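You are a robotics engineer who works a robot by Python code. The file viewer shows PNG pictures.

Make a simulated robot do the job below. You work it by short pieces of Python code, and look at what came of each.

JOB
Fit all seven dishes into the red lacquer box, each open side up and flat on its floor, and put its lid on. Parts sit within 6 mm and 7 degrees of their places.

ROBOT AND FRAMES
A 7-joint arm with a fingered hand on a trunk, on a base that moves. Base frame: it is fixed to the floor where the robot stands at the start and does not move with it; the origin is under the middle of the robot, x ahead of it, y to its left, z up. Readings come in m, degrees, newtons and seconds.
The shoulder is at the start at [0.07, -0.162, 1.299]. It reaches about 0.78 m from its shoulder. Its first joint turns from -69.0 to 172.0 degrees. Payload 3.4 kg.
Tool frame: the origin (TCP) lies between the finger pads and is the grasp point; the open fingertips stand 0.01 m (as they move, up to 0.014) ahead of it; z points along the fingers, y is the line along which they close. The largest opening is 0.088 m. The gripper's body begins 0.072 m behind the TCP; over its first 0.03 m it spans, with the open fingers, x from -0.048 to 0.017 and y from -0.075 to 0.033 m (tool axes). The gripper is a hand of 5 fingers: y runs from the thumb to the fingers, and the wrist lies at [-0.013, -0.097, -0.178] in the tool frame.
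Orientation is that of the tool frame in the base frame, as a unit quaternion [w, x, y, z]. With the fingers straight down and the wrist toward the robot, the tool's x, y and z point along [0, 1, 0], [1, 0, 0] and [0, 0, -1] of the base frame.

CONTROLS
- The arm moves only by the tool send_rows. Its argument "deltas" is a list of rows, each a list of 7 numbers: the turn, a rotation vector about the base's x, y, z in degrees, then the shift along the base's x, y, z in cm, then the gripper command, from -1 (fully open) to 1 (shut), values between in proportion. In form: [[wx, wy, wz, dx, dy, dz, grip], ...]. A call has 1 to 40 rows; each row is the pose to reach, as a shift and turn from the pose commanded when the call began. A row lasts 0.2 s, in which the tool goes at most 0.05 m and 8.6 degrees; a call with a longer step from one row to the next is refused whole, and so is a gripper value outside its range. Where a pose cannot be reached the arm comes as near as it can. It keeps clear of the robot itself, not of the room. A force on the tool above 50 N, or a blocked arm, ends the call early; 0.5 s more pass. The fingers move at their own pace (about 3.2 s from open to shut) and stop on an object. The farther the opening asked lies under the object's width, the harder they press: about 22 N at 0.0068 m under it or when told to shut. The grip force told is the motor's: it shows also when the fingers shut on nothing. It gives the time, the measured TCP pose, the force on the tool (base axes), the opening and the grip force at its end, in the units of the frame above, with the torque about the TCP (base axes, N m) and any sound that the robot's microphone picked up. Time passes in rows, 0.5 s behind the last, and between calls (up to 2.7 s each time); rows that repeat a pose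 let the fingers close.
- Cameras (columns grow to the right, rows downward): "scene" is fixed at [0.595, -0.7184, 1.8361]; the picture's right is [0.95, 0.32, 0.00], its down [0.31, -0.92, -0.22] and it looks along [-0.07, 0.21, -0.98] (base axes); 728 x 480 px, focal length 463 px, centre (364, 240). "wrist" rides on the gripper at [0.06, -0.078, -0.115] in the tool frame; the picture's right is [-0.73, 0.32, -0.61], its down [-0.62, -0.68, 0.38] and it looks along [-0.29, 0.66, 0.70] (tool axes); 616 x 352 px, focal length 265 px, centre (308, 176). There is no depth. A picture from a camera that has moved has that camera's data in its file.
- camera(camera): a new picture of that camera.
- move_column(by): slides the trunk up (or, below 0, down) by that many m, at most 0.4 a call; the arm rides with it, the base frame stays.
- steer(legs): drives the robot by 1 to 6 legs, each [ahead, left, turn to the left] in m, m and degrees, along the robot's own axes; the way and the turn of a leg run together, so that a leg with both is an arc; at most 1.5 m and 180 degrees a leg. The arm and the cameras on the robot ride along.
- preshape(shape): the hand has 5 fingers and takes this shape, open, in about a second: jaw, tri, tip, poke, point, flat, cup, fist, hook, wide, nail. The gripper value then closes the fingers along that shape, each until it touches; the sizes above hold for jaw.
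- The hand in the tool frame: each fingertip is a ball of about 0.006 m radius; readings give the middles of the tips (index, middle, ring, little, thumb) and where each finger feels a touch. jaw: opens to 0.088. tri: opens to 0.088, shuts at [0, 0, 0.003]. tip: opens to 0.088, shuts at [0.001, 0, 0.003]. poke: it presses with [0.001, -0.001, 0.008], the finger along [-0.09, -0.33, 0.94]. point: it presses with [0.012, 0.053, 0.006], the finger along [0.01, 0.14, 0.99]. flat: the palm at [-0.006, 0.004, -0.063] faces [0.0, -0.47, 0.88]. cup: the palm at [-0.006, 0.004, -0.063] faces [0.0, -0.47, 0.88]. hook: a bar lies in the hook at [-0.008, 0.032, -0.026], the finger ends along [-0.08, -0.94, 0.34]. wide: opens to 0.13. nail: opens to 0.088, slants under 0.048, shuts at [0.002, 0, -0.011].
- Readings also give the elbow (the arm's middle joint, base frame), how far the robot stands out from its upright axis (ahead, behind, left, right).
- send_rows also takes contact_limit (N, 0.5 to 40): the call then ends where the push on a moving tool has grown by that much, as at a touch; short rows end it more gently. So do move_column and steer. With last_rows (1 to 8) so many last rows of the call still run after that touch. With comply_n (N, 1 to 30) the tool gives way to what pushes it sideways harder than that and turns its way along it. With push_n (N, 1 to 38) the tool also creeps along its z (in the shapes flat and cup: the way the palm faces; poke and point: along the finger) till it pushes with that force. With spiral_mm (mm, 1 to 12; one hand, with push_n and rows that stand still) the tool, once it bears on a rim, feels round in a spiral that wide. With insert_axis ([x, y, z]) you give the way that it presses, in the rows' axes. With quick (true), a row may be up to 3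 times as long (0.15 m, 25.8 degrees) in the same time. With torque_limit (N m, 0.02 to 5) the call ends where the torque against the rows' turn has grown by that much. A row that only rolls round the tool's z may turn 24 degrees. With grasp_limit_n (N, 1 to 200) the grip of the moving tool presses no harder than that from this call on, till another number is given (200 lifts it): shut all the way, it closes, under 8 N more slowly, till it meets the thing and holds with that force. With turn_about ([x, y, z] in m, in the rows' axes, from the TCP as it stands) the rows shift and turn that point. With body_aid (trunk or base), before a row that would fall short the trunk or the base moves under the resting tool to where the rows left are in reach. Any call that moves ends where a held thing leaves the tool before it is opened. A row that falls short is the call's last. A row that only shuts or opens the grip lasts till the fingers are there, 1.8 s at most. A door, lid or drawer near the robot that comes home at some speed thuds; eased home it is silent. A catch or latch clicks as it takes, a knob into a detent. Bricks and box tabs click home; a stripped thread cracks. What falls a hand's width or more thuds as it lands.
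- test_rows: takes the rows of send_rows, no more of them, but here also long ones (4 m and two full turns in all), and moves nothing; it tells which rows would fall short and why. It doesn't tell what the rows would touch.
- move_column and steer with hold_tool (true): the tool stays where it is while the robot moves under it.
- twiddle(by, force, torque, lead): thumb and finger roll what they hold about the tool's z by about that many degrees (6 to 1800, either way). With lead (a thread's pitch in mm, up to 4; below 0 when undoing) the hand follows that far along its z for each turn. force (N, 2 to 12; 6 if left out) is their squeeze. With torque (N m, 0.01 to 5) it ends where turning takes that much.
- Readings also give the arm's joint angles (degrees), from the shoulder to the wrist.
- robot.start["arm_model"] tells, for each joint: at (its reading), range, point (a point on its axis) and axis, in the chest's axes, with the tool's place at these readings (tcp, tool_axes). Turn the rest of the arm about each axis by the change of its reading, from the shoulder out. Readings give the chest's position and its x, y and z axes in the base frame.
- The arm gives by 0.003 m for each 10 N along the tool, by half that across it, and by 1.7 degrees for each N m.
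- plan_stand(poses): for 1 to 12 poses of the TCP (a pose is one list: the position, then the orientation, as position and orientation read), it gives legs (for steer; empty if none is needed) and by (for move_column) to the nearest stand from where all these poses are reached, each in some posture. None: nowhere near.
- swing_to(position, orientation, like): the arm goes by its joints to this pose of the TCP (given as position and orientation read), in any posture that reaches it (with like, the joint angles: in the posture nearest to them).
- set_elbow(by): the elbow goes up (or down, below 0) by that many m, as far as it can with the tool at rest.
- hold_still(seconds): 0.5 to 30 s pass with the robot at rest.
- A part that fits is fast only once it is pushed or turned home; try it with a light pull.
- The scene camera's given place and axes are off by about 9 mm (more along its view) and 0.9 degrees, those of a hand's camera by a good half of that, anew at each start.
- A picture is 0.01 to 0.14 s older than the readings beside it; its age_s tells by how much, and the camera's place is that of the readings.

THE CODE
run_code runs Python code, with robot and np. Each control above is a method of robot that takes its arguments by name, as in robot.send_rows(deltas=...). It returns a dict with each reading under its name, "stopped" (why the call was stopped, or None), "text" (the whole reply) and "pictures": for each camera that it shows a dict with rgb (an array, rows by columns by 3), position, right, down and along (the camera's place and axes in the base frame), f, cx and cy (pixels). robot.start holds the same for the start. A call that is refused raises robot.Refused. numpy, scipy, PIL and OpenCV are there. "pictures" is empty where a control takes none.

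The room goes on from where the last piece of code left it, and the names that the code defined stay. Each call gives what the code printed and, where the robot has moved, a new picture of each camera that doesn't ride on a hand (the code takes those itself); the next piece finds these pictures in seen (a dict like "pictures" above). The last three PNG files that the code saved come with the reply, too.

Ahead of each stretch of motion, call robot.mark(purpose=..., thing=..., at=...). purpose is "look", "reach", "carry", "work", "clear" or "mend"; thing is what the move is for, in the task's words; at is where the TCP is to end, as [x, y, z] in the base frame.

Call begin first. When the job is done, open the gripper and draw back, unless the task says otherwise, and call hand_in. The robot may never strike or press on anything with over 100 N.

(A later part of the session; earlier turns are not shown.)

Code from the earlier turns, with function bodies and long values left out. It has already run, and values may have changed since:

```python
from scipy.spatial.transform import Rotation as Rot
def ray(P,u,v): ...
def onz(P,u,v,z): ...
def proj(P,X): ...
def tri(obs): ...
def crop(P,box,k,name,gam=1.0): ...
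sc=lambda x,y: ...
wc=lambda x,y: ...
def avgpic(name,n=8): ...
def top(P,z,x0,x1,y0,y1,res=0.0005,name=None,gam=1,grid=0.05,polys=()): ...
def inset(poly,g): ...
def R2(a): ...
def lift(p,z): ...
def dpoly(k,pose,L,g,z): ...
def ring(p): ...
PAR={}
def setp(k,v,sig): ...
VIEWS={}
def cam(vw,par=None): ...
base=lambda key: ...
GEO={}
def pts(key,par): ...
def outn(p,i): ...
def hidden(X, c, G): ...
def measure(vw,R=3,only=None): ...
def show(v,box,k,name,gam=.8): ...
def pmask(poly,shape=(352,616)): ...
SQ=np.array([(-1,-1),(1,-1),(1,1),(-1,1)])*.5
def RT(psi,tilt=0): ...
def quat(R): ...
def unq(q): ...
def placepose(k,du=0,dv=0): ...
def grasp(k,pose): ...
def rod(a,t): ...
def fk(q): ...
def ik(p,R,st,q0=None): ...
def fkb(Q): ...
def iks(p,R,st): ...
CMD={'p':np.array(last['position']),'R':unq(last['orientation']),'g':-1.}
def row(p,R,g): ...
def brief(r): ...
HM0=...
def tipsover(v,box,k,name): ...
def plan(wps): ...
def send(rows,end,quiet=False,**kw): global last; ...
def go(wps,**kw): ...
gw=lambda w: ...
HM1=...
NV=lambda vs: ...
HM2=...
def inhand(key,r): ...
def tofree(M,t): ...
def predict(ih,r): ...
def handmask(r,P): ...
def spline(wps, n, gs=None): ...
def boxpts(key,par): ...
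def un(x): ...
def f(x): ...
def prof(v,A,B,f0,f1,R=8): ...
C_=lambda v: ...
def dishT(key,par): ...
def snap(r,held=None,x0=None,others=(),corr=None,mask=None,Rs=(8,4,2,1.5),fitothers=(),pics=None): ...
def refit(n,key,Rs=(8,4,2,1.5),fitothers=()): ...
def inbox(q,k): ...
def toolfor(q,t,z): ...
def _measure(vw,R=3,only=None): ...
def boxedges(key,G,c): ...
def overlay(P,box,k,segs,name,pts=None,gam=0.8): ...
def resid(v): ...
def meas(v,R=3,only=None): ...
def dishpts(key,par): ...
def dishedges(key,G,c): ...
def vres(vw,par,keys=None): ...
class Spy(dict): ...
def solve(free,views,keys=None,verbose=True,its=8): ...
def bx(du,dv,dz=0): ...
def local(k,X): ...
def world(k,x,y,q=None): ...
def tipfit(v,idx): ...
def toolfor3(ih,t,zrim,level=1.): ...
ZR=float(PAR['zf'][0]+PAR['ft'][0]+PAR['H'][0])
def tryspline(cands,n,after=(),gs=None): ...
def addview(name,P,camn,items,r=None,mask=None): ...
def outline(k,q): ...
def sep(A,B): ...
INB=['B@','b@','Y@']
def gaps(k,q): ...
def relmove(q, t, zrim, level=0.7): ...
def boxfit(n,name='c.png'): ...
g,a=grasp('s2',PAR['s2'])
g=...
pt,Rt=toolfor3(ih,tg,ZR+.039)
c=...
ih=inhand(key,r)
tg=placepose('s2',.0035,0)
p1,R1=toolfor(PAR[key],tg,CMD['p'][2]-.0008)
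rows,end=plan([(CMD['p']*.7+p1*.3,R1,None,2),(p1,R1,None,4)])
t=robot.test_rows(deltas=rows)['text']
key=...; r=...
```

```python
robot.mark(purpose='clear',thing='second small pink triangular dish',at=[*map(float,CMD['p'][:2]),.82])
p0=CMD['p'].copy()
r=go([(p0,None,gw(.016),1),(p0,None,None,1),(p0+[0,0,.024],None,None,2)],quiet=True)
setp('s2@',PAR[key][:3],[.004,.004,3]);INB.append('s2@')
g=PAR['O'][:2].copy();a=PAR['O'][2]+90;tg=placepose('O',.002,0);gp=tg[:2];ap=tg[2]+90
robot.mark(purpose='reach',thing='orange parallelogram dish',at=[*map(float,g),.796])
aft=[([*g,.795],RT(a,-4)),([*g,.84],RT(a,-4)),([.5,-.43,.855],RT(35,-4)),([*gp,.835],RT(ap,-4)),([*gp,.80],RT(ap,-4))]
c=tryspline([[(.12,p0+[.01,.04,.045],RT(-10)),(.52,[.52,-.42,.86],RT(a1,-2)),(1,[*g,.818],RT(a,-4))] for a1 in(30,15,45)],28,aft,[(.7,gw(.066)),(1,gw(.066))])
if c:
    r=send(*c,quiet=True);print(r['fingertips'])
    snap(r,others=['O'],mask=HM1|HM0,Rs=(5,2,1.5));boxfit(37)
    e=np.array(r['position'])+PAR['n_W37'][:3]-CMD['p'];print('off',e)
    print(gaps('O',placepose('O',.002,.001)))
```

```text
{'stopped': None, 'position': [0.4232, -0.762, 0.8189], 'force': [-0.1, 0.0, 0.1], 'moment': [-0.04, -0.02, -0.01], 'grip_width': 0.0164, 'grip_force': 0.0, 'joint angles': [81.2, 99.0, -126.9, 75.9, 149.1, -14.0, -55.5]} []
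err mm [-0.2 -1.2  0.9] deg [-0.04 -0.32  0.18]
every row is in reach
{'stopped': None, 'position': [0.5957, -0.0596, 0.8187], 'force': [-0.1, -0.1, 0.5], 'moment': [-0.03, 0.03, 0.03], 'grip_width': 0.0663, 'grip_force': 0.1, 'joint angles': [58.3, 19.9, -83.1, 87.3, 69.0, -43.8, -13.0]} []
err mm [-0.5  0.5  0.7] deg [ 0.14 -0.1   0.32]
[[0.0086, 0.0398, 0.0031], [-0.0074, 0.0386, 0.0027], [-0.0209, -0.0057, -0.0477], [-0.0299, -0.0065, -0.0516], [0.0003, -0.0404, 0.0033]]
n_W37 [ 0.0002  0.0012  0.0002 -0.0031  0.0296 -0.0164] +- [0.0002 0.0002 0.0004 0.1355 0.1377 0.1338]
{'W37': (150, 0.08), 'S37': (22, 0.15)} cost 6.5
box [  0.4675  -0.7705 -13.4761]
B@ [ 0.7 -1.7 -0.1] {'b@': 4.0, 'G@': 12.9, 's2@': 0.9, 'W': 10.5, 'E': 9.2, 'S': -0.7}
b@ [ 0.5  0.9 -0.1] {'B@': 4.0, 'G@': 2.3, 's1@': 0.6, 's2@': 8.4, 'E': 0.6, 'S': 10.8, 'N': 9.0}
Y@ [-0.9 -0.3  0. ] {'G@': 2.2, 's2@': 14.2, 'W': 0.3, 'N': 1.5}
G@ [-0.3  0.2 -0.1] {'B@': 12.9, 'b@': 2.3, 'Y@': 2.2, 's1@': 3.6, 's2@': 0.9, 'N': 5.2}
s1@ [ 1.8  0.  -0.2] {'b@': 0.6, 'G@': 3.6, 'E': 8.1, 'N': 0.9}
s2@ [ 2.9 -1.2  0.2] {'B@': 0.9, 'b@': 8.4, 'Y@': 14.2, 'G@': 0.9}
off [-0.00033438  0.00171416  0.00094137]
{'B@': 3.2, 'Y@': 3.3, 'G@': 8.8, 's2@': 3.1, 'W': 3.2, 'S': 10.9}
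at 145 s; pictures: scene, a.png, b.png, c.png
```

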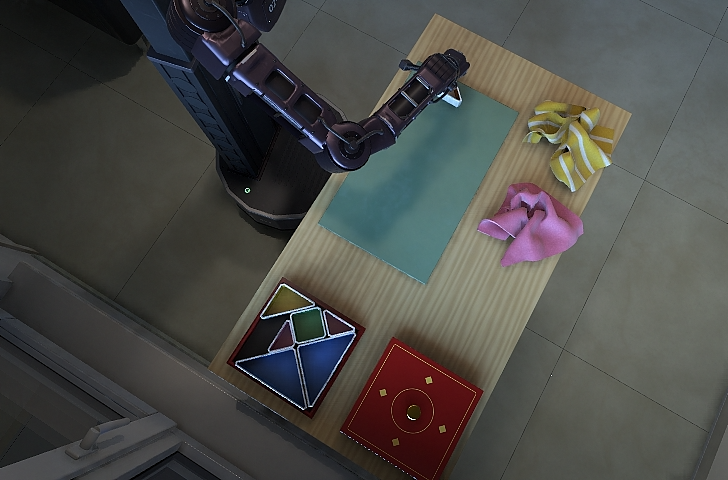

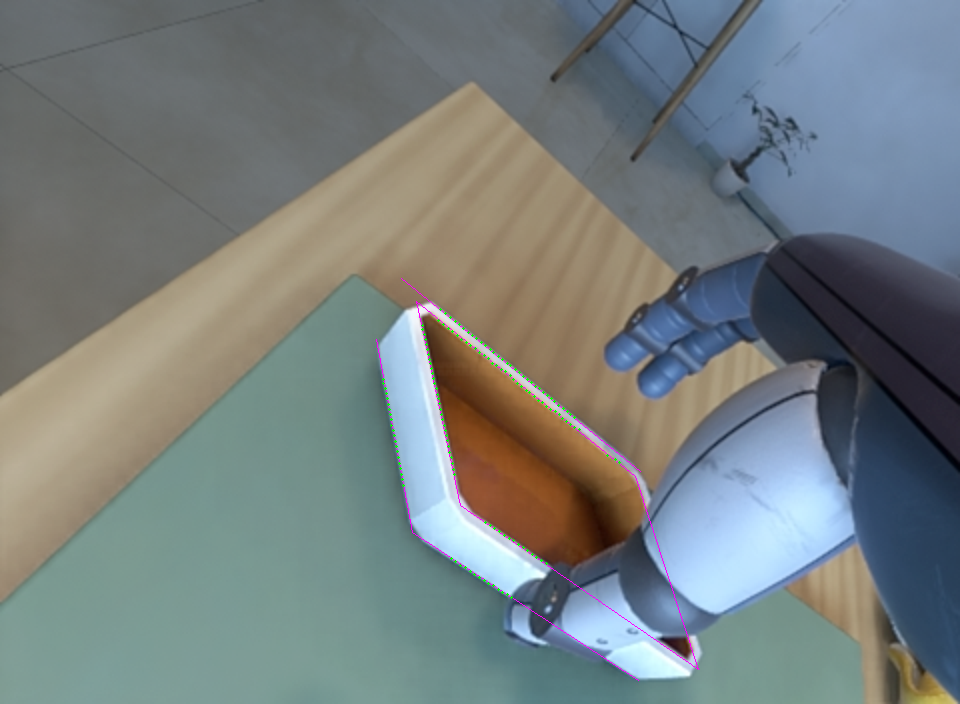

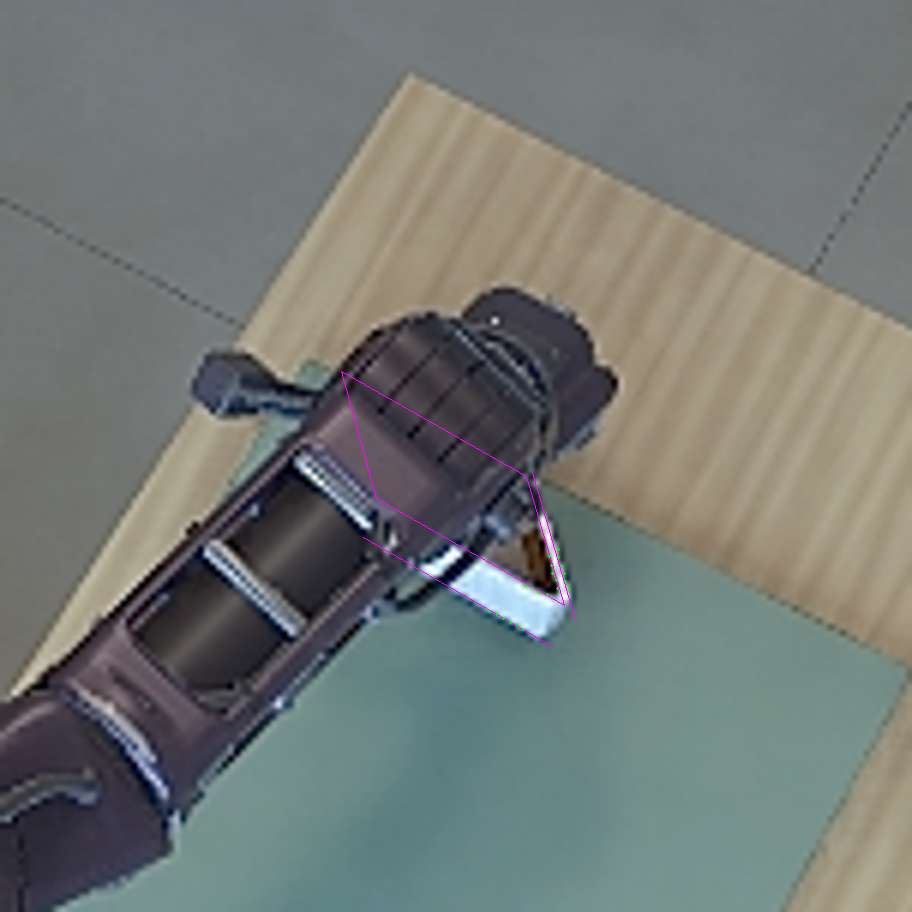

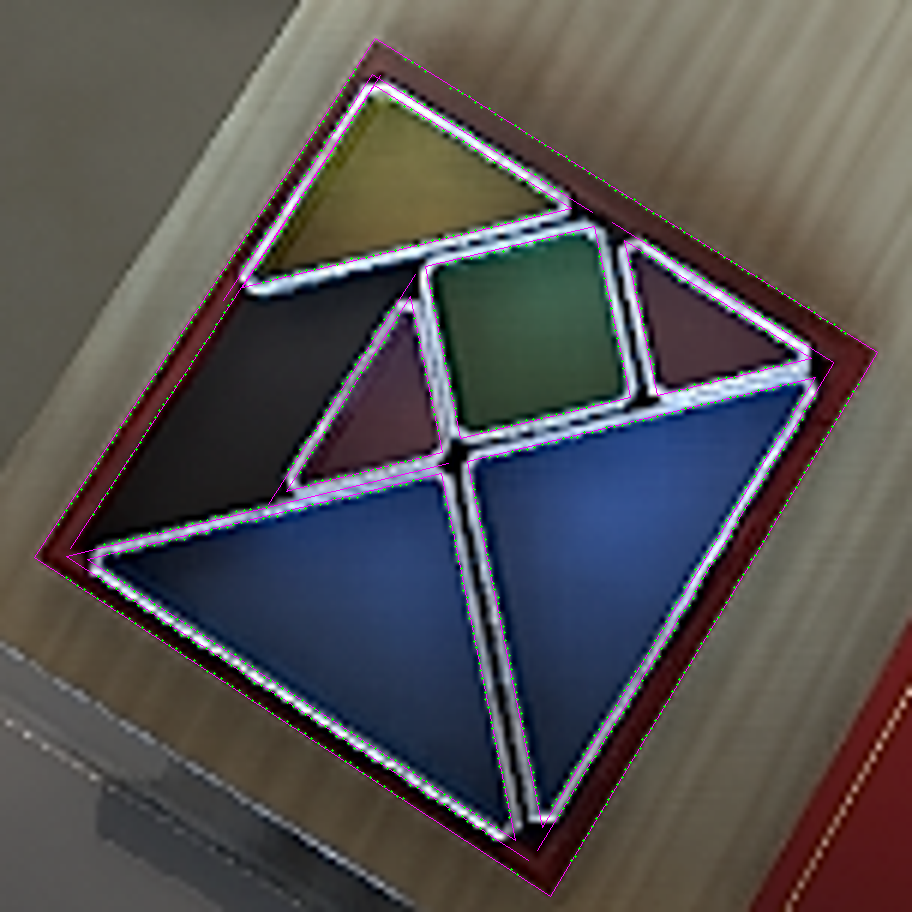

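```python
g=PAR['O'][:2]-[0,.0012]
r=go([([*g,.806],None,gw(.064),2),([*g,.7952],None,None,2),([*g,.7952],None,None,1),([*g,.7952],None,gw(.034),1),([*g,.7952],None,None,2)],grasp_limit_n=8,quiet=True)
print((unq(r['orientation']).apply(r['fingertips'])+r['position']).round(4))
def initfree(key,x0,corr): setp(key,x0,[.002,.002,4,.0012,3,3])
key=snap(r,'O',[*PAR['O'],.7984,0,0],mask=HM1|HM0,Rs=(8,4,1.5))
```

```text
{'stopped': None, 'position': [0.5949, -0.0619, 0.7959], 'force': [-0.8, 0.1, 0.6], 'moment': [-0.03, -0.01, -0.02], 'grip_width': 0.0431, 'grip_force': 7.8, 'joint angles': [56.2, 19.2, -83.6, 84.3, 69.1, -41.6, -15.8]} ['touch: [[0.0084, 0.024, 0.0027], [-0.0078, 0.0228, 0.0028], -, -, [-0.0003, -0.026, 0.0033]]']
err mm [-1.3 -0.6  0.7] deg [ 0.14 -0.1   0.21]
[[ 0.5939 -0.0336  0.7945]
 [ 0.6079 -0.0375  0.7942]
 [ 0.6131 -0.0759  0.847 ]
 [ 0.6228 -0.0798  0.8522]
 [ 0.5874 -0.0908  0.7913]]
O#38 [  0.5957  -0.063  -14.1986   0.7987  -0.4563  -0.3808] +- [0.0007 0.0009 1.1048 0.0008 1.715  0.8624]
n_W38 [ 0.0004  0.0006 -0.     -0.0017 -0.0024  0.01  ] +- [0.0007 0.0007 0.0007 0.1498 0.1497 0.1494]
{'W38': (125, 0.08), 'S38': (6, 0.19)} cost 6.7
at 148 s; pictures: scene, a.png, b.png
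```

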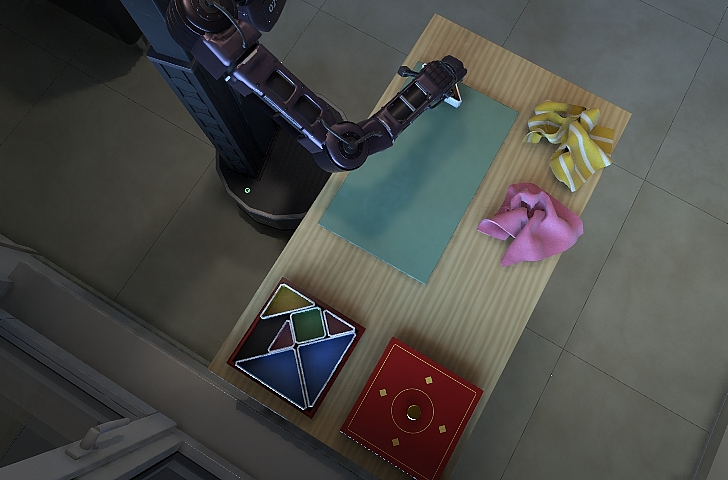

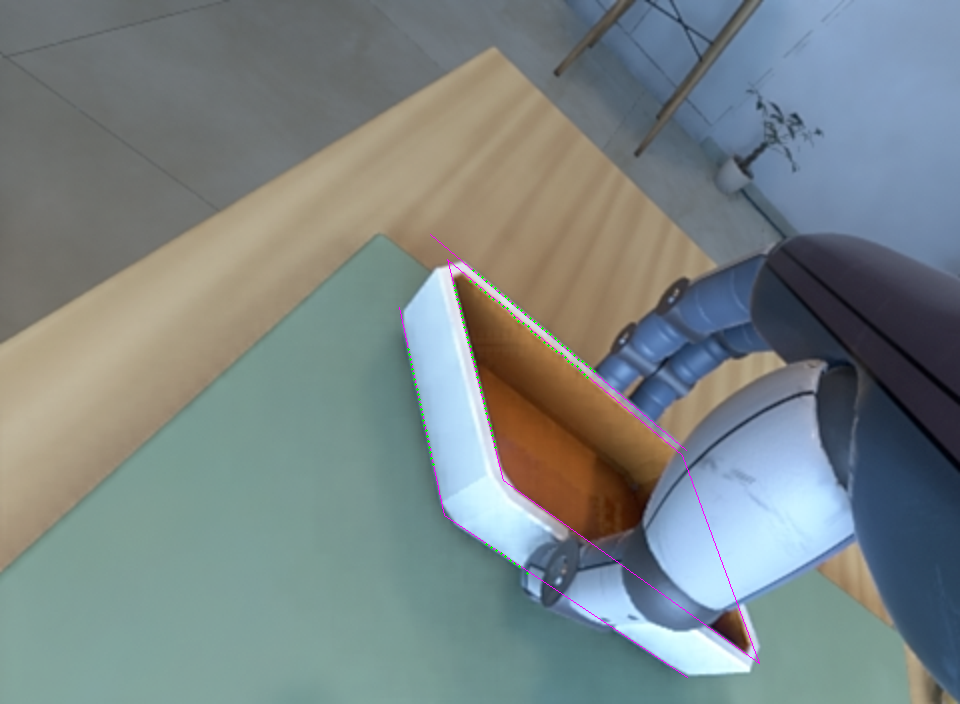

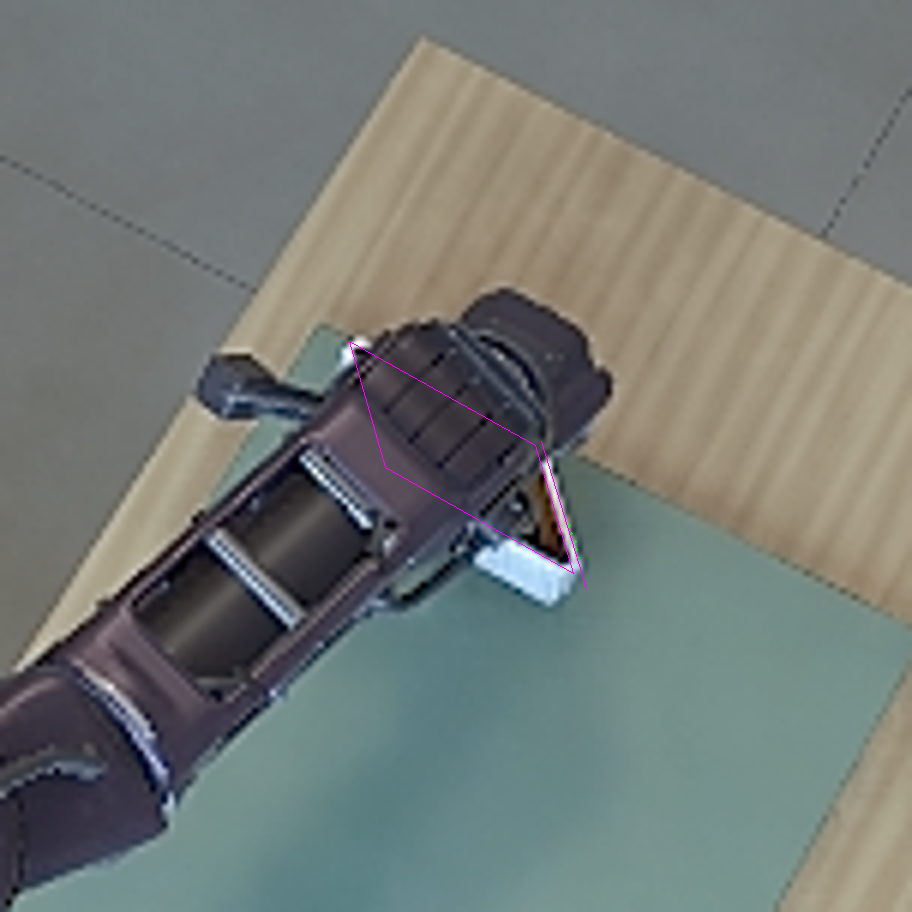

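```python
PAR[key][4:]=0;ih=inhand(key,r);tg=placepose('O',.002,.001)
robot.mark(purpose='carry',thing='orange parallelogram dish',at=[*map(float,tg[:2]),.806])
r=go([([*g,.802],None,None,2),([g[0]-.006,g[1]-.025,.815],None,None,3)],quiet=True)
x0=predict(ih,r);key=snap(r,'O',x0,mask=HM1|HM0,Rs=(8,4,1.5));print(PAR[key]-x0)
if abs(PAR[key][3]-x0[3])<.0013 and np.abs(PAR[key][4:]).max()<4 and not r['stopped']:
    ih=inhand(key,r);pt,Rt=toolfor3(ih,tg,ZR+.038)
    c=tryspline([[(.5,[.5,-.44,.852],RT(a1,-4)),(1,pt,Rt)] for a1 in(35,50,20)],26,[(pt-[0,0,.035],Rt)])
    if c:
        r=send(*c,quiet=True)
        key=snap(r,'O',predict(ih,r),others=INB+['box'],mask=HM1|HM0,Rs=(8,4,1.5));print(predict(ih,r).round(4),inbox(PAR[key],'O'),gaps('O',PAR[key]),r['fingertips']);resid('W40')
```

```text
{'stopped': None, 'position': [0.5893, -0.0866, 0.8152], 'force': [0.1, 0.5, -2.1], 'moment': [-0.02, 0.03, -0.02], 'grip_width': 0.0434, 'grip_force': 8.0, 'joint angles': [57.2, 24.6, -82.6, 91.3, 69.4, -43.6, -14.1]} ['touch: [[0.0085, 0.0232, 0.0034], [-0.0069, 0.0231, 0.0031], -, -, [0.0002, -0.0264, 0.0025]]']
err mm [-0.9 -0.3  0.2] deg [ 0.37 -0.13  0.33]
O#39 [  0.5912  -0.088  -14.5311   0.8184  -0.6656  -0.9061] +- [0.0006 0.0009 1.0488 0.0008 1.6591 0.8282]
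n_W39 [-0.0003 -0.0001 -0.0002  0.0038  0.0039 -0.0059] +- [0.0007 0.0007 0.0007 0.1498 0.1497 0.1492]
{'W39': (125, 0.07), 'S39': (11, 0.11)} cost 4.6
[ 0.0010762  -0.00024948 -0.44723797  0.00039546 -0.89222837 -0.87383441]
every row is in reach
{'stopped': None, 'position': [0.3897, -0.7754, 0.8343], 'force': [0.2, 0.5, -1.2], 'moment': [-0.01, -0.01, 0.03], 'grip_width': 0.0428, 'grip_force': 8.1, 'joint angles': [96.6, 109.4, -132.6, 75.9, 145.6, -21.0, -62.8]} ['touch: [[0.008, 0.0219, 0.0034], [-0.0071, 0.0229, 0.0028], -, -, [-0.0002, -0.0257, 0.0028]]']
err mm [-1.7 -0.4 -0. ] deg [-0.26 -0.34  0.27]
O#40 [   0.3875   -0.7755 -102.7654    0.8379    0.52     -1.1813] +- [0.0003 0.0004 0.5385 0.0006 0.6216 0.8767]
n_W40 [-0.0002 -0.0017  0.0001 -0.0746 -0.0485  0.0551] +- [0.0002 0.0002 0.0003 0.1106 0.0859 0.064 ]
{'W40': (532, 0.22), 'S40': (1045, 0.12)} cost 43.3
[   0.3883   -0.7773 -103.2073    0.8375   -0.2615   -0.3432] [-0.8  1.8  0.7] {'B@': 4.9, 'Y@': 0.1, 'G@': 10.6, 's2@': 5.9, 'W': 0.1, 'S': 11.4} [[0.0071, 0.0263, 0.003], [-0.007, 0.0275, 0.0029], [-0.0209, -0.0041, -0.0549], [-0.0312, -0.0056, -0.0586], [-0.0003, -0.0301, 0.0019]]
W40 [('O#40', 'b', 0, 8, -0.18), ('O#40', 'i', 2, 26, 0.3), ('O#40', 'i', 3, 33, 0.04), ('O#40', 'b', 3, 19, -0.03), ('B@', 'i', 1, 4, -0.73), ('b@', 'i', 0, 50, -0.18), ('b@', 't', 0, 47, -0.21), ('b@', 'i', 1, 25, 0.21), ('Y@', 'i', 0, 52, -0.25), ('Y@', 't', 0, 21, -0.06), ('Y@', 'i', 1, 46, -0.38), ('Y@', 't', 1, 45, -0.3), ('Y@', 'i', 2, 63, -0.14), ('G@', 'i', 0, 19, -0.05), ('G@', 'i', 1, 23, 0.2), ('s1@', 'i', 0, 18, 0.21), ('s1@', 't', 0, 19, 0.16), ('s1@', 'i', 2, 13, 0.2)]
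at 155 s; pictures: scene, a.png, b.png
```

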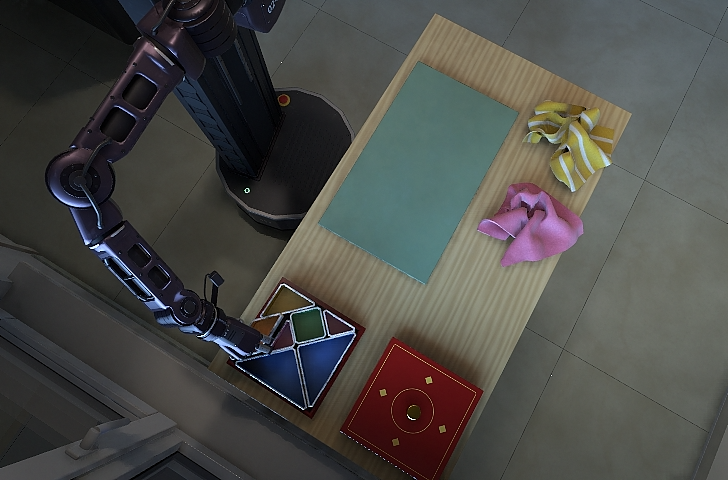

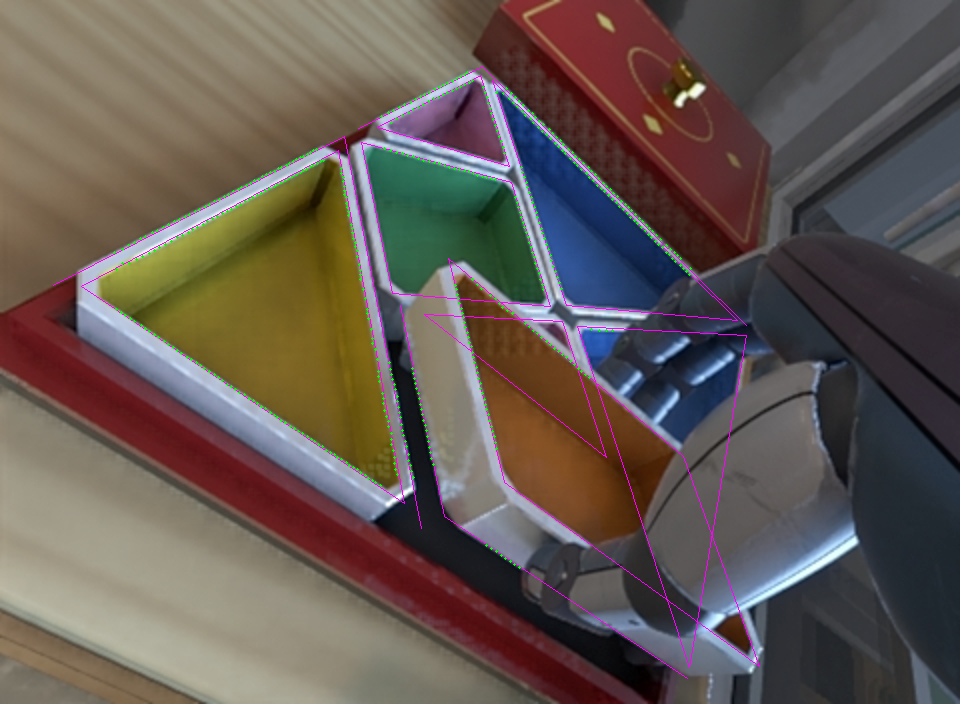

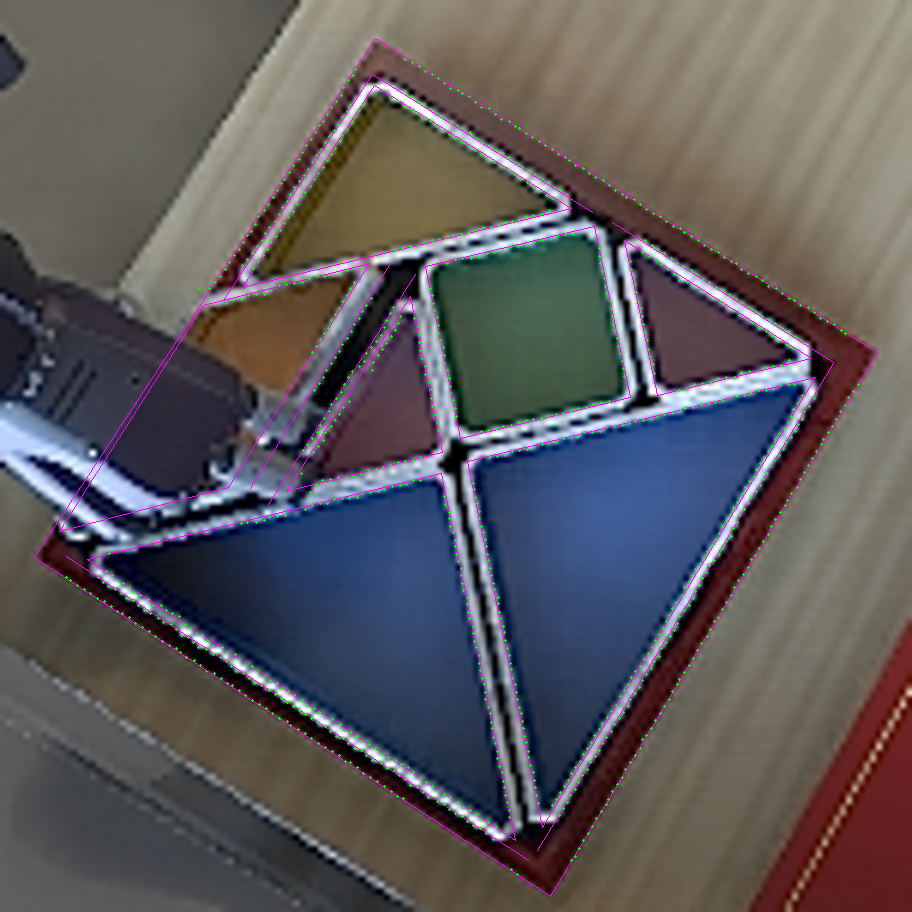

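```python
tg=placepose('O',.0013,.0002);p1,R1=relmove(PAR[key],tg,ZR+.0085,.5);ih=inhand(key,r);print(p1,CMD['p'])
rows,end=plan([(p1+[0,0,.027],R1,None,2),(p1+[0,0,.005],None,None,5),(p1,None,None,3)]);t=robot.test_rows(deltas=rows)['text'];print(t)
if t.startswith('every'):
    r=send(rows,end,contact_limit=3,quiet=True)
    key=snap(r,'O',predict(ih,r),others=INB+['box'],mask=HM1|HM0,Rs=(5,3,1.5));print(inbox(PAR[key],'O'),gaps('O',PAR[key]))
    print((unq(r['orientation']).apply(r['fingertips'])+r['position']).round(4))
```

```text
[ 0.39303052 -0.77705028  0.80434553] [ 0.39142035 -0.77496337  0.83433446]
every row is in reach
fingertips at the last pose, as now bent (base frame): [[0.42, -0.777, 0.804], [0.418, -0.79, 0.804], [0.38, -0.796, 0.859], [0.376, -0.806, 0.863], [0.363, -0.77, 0.8]]
{'stopped': "stopped in row 10: the force on the tool changed by as much as was asked; the commanded pose now lies on the row's line, as far along as the tool got", 'position': [0.3911, -0.7779, 0.8067], 'force': [-0.1, 0.5, 0.9], 'moment': [-0.03, -0.02, -0.01], 'grip_width': 0.0428, 'grip_force': 8.0, 'joint angles': [124.1, 115.9, -145.1, 70.9, 117.6, -28.2, -48.4]} ['touch: [[0.0068, 0.0225, 0.0028], [-0.008, 0.0228, 0.0053], -, -, [0.0007, -0.0273, 0.0035]]']
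err mm [-1.9 -0.8  2.4] deg [-0.17 -0.5   0.24]
O#41 [   0.39     -0.7778 -103.7894    0.8103   -0.8201   -0.5401] +- [0.0006 0.0006 0.8647 0.0009 1.1009 1.4143]
n_W41 [-0.0001 -0.0008  0.0002 -0.0005  0.124   0.0805] +- [0.0002 0.0001 0.0003 0.0966 0.0813 0.0717]
{'W41': (565, 0.2), 'S41': (1022, 0.11)} cost 41.5
[ 2.2  0.1 -0.3] {'B@': 2.5, 'Y@': 4.1, 'G@': 9.2, 's2@': 2.5, 'W': 3.0, 'S': 10.1}
[[ 0.4185 -0.7772  0.806 ]
 [ 0.4142 -0.7906  0.8052]
 [ 0.3776 -0.7967  0.8608]
 [ 0.3734 -0.8063  0.8643]
 [ 0.362  -0.7712  0.8023]]
at 158 s; pictures: scene, a.png, b.png
```

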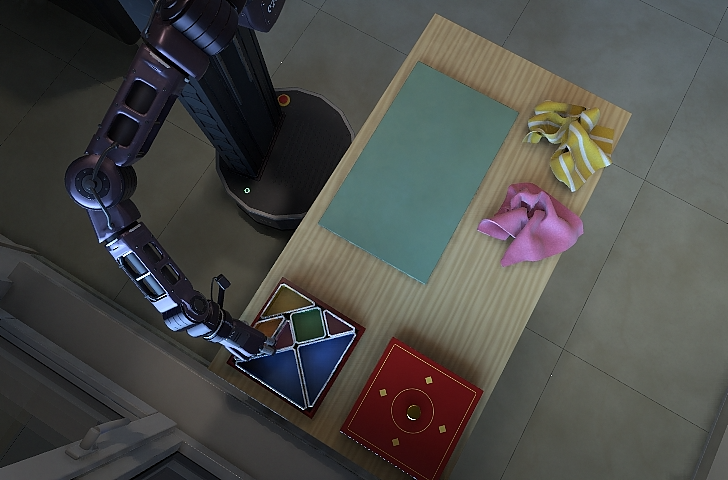

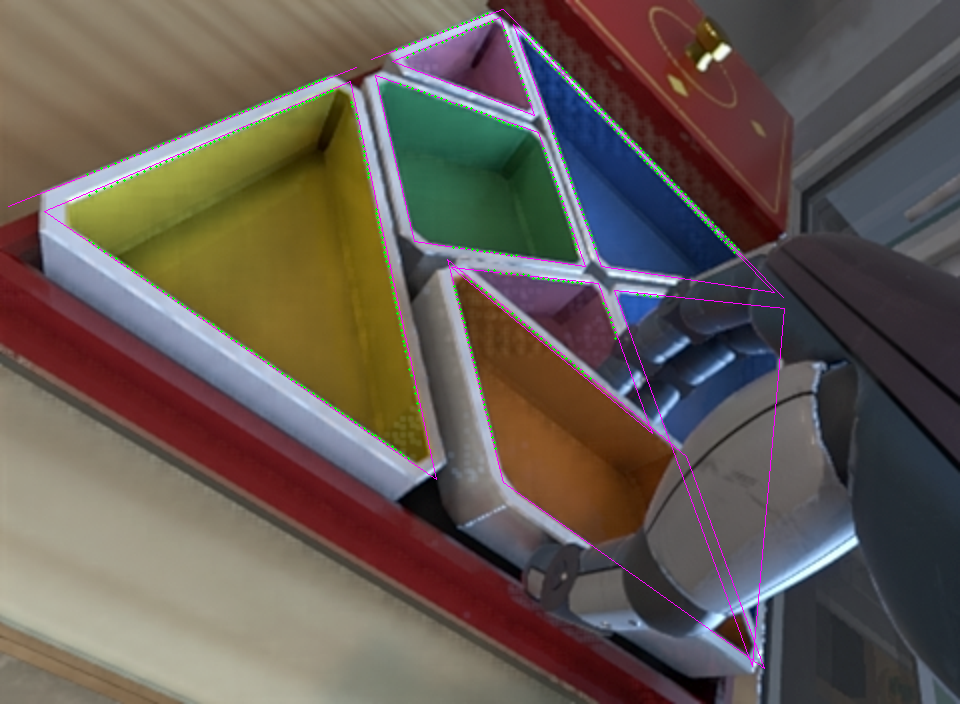

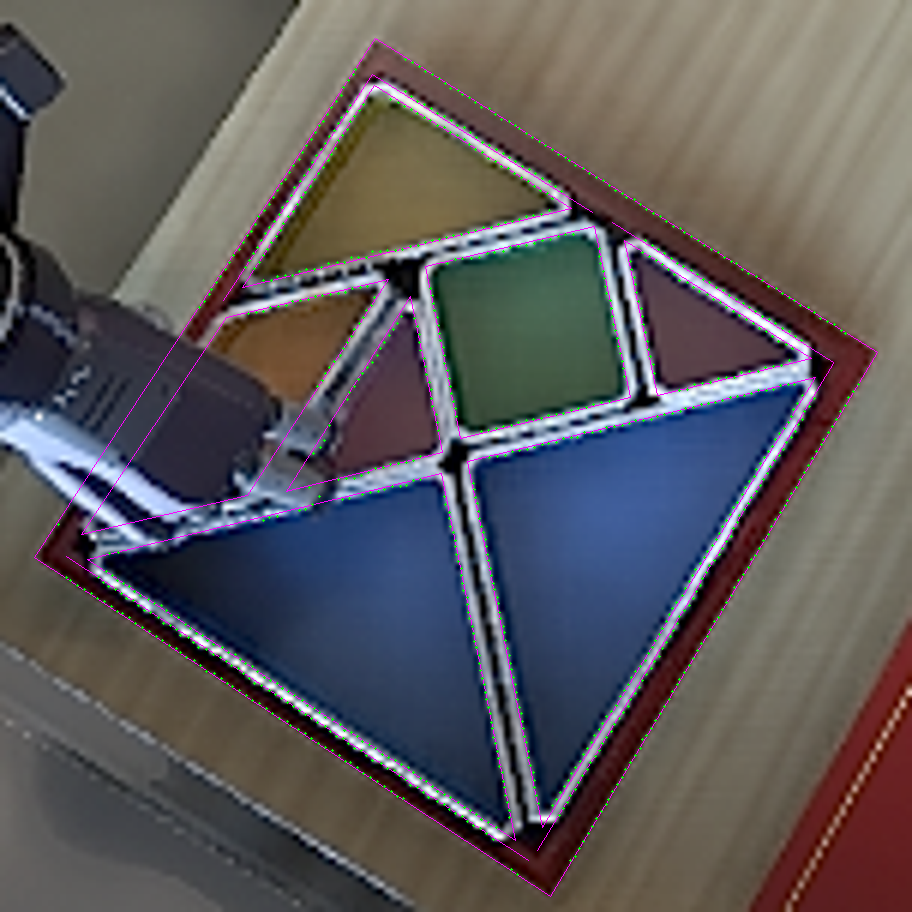

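```python
robot.mark(purpose='clear',thing='orange parallelogram dish',at=[*map(float,CMD['p'][:2]),.86])
p0=CMD['p']+bx(-.0015,0,.0003)
r=go([(p0,None,None,1),(p0,None,gw(.054),1),(p0,None,None,2),(p0+[0,0,.02],None,None,2),(p0+[.005,.02,.055],None,None,3)])
setp('O@',placepose('O',.001,0),[.004,.004,3]);INB.append('O@')
snap(r,others=INB+['box'],mask=HM1|HM0,fitothers=['O@'],Rs=(5,3,1.5));print(inbox(PAR['O@'],'O'),gaps('O',PAR['O@']))
```

```text
clock: 161.5
position: [0.3958, -0.7576, 0.8603]
orientation: [0.03, 0.785, 0.618, 0.03]
force: [1.3, 0.8, -0.1]
moment: [-0.02, 0.0, -0.03]
grip_width: 0.053
grip_force: 0.0
shape: tri
fingertips: [[0.0068, 0.0334, 0.003], [-0.0066, 0.0327, 0.0027], [-0.0213, -0.0052, -0.0471], [-0.0307, -0.0074, -0.0511], [-0.0002, -0.0343, 0.002]]
joint angles: [101.0, 115.3, -125.4, 85.1, 111.4, -25.6, -33.1]
elbow: [0.0922, -0.6066, 1.1453]
joints allow a turn about the tool's z of: [0.0, -50.0]
trunk travel left (down, up): [-0.67, 0.27]
robot x, y, heading: [0.1325, -0.153, -0.2]
stands out: [0.323, 0.261, 0.261, 0.656]
chest position: [0.1285, -0.1578, 1.1841]
chest axes: [[1.0, -0.0042, 0.0006], [0.0042, 1.0, 0.0028], [-0.0006, -0.0028, 1.0]]
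err mm [ 1.2 -0.  -1.7] deg [0. 0. 0.]
O@ [   0.3886   -0.7779 -104.1578] +- [0.0002 0.0003 0.2996]
n_W42 [ 0.0005 -0.0005  0.0006 -0.0167 -0.119  -0.0432] +- [0.0002 0.0002 0.0003 0.1144 0.0925 0.0701]
{'W42': (519, 0.14), 'S42': (1054, 0.11)} cost 32.5
[ 0.9 -0.3 -0.7] {'B@': 3.2, 'Y@': 3.5, 'G@': 10.2, 's2@': 3.4, 'W': 1.3, 'S': 9.8}
at 161 s; pictures: scene, a.png, b.png
```

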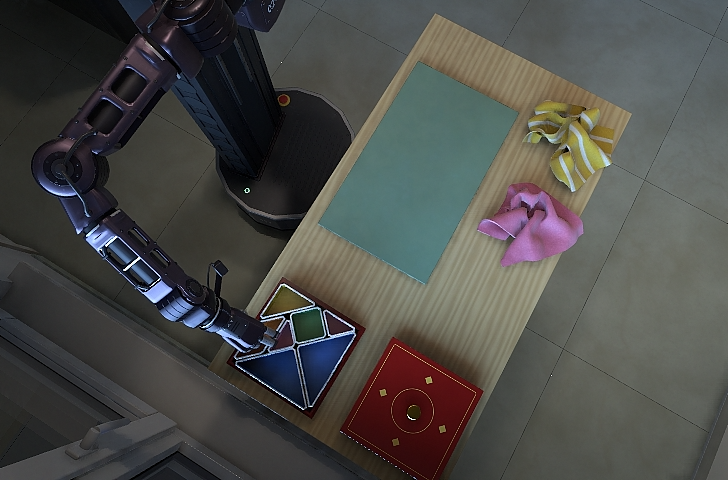

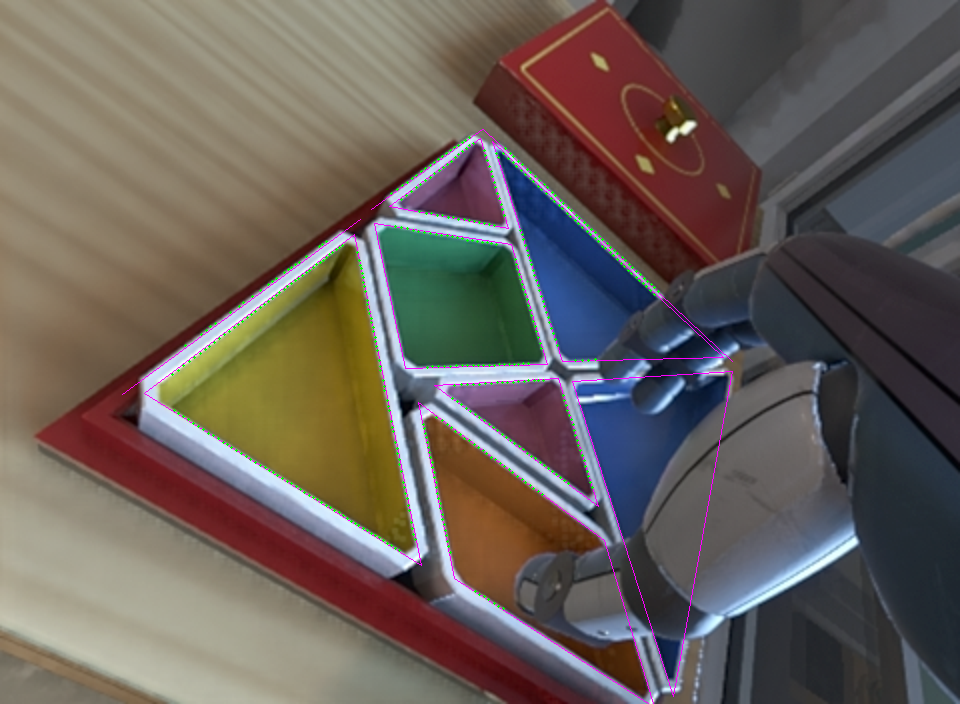

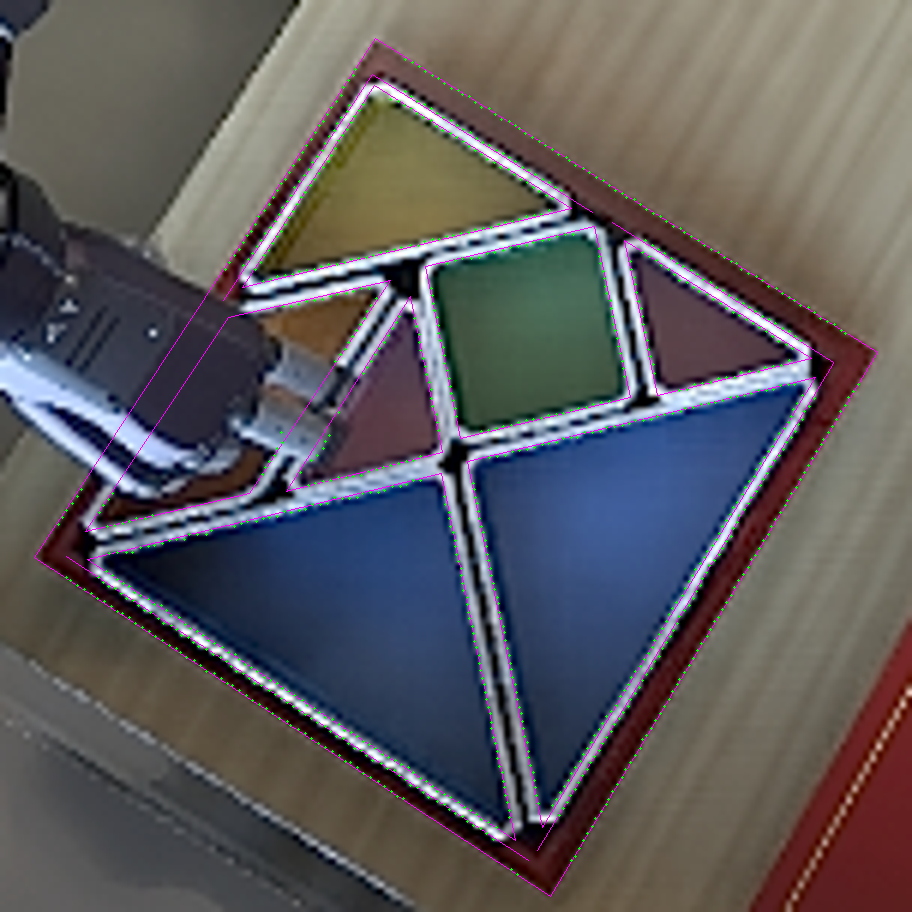

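```python
print('NW top',tri([(C_('W17'),238,75),(C_('W31'),82.5,120),(C_('S0'),200+773/4,260+308/4),(C_('W6'),123,52.5)]))
print('NW bot',tri([(C_('W17'),224.5,96.5),(C_('W31'),79.5,155.5),(C_('W6'),119,75),(C_('W2'),290+328/8,718/8)]))
print('gold',tri([(C_('W17'),253,76),(C_('W31'),88,94),(C_('S0'),200+780/4,260+336/4),(C_('W6'),138.5,51.5)]))
Sc=C_('S0');zt=.801
gs=np.array([onz(Sc,200+x/4,260+y/4,zt) for x,y in[(590,675),(780,336),(1105,531)]]);print(gs,np.linalg.norm(np.diff(gs,axis=0),axis=1))
e=gs[2]-gs[1];setp('lid',[*((gs[0]+gs[2])/2)[:2],np.degrees(np.arctan2(e[1],e[0])),zt,0,0],[.01,.01,3,.01,.01,.01]);setp('Ll',.2246,.005);setp('Hl',.038,.01);setp('Lg',np.linalg.norm(e),.005);setp('wg',.002,.001)
def lidpts(key,par):
    q=par[key];M=Rot.from_rotvec(np.radians([q[4],q[5],0])).as_matrix()@Rot.from_euler('z',q[2],degrees=True).as_matrix();t=np.array([q[0],q[1],q[3]]);f=lambda L,z:lift(SQ*L,z)@M.T+t
    return {'t':f(par['Ll'][0],0),'b':f(par['Ll'][0],-par['Hl'][0]),'g':f(par['Lg'][0]+par['wg'][0],0),'h':f(par['Lg'][0]-par['wg'][0],0)}
def lidedges(key,G,c):
    E=[]
    for i in range(4):
        E+=[('g',i,-1,'lum'),('h',i,1,'lum')]
        if '#' not in key: E.append(('b' if (c-G['t'][i])@outn(G['t'],i)>0 else 't',i,-1,'red'))
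    return E
GEO['lid']=(lidpts,lidedges)
LV=['S0','W6','W11','W16','W17','W31','W42']
for v in LV: VIEWS[v]['items'].append('lid')
for R_ in(5,3,1.5):
    for v in LV: meas(v,min(R_,2) if v=='S0' else R_,['lid'])
    solve(['lid','Ll','Hl','Lg','wg'],LV,['lid'],verbose=R_==1.5)
def circ(c,rad,z): w_=np.linspace(0,2*np.pi,24,endpoint=False);return lift(c+rad*np.c_[np.cos(w_),np.sin(w_)],z)
q=PAR['lid'];segs=ring(circ(q[:2],.014,q[3]+.028))+ring(circ(q[:2],.014,q[3]+.014))+ring(circ(q[:2],.008,q[3]))
overlay(C_('W16'),(320,5,420,95),9,segs,'a.png');overlay(C_('W2'),(340,10,400,65),14,segs,'b.png');show('W17',(150,0,450,200),4,'c.png')
```

```text
NW top (array([ 0.6645132 , -0.68669775,  0.79645337]), [array([-0.9, -0.7]), array([ 0.6, -2.2]), array([ 0.2, -0. ]), array([0.2, 1.2])])
NW bot (array([ 0.66337342, -0.68602399,  0.76298795]), [array([-0.9,  0.8]), array([ 0.4, -0.9]), array([-0.1, -0.3]), array([ 0.1, -0.3])])
gold (array([ 0.67224826, -0.6997087 ,  0.79867816]), [array([-0.4,  0.3]), array([ 0.4, -1.7]), array([ 0.1, -0.1]), array([-0.1,  0.3])])
[[ 0.62864893 -0.89568687  0.801     ]
 [ 0.67189051 -0.70006639  0.801     ]
 [ 0.86643396 -0.74312747  0.801     ]] [0.20034272 0.19925212]
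lid [  0.7484  -0.8199 -12.5431   0.7976  -0.0008   0.0002] +- [0.0002 0.0001 0.0665 0.0001 0.0099 0.0098]
Ll [0.2236] +- [0.0003]
Hl [0.0354] +- [0.0003]
Lg [0.2015] +- [0.0002]
wg [0.0025] +- [0.0001]
{'S0': (825, 0.14), 'W6': (382, 0.24), 'W11': (222, 0.2), 'W16': (221, 0.2), 'W17': (302, 0.34), 'W31': (217, 0.41), 'W42': (280, 0.29)} cost 118.2
at 161 s; pictures: a.png, b.png, c.png
```

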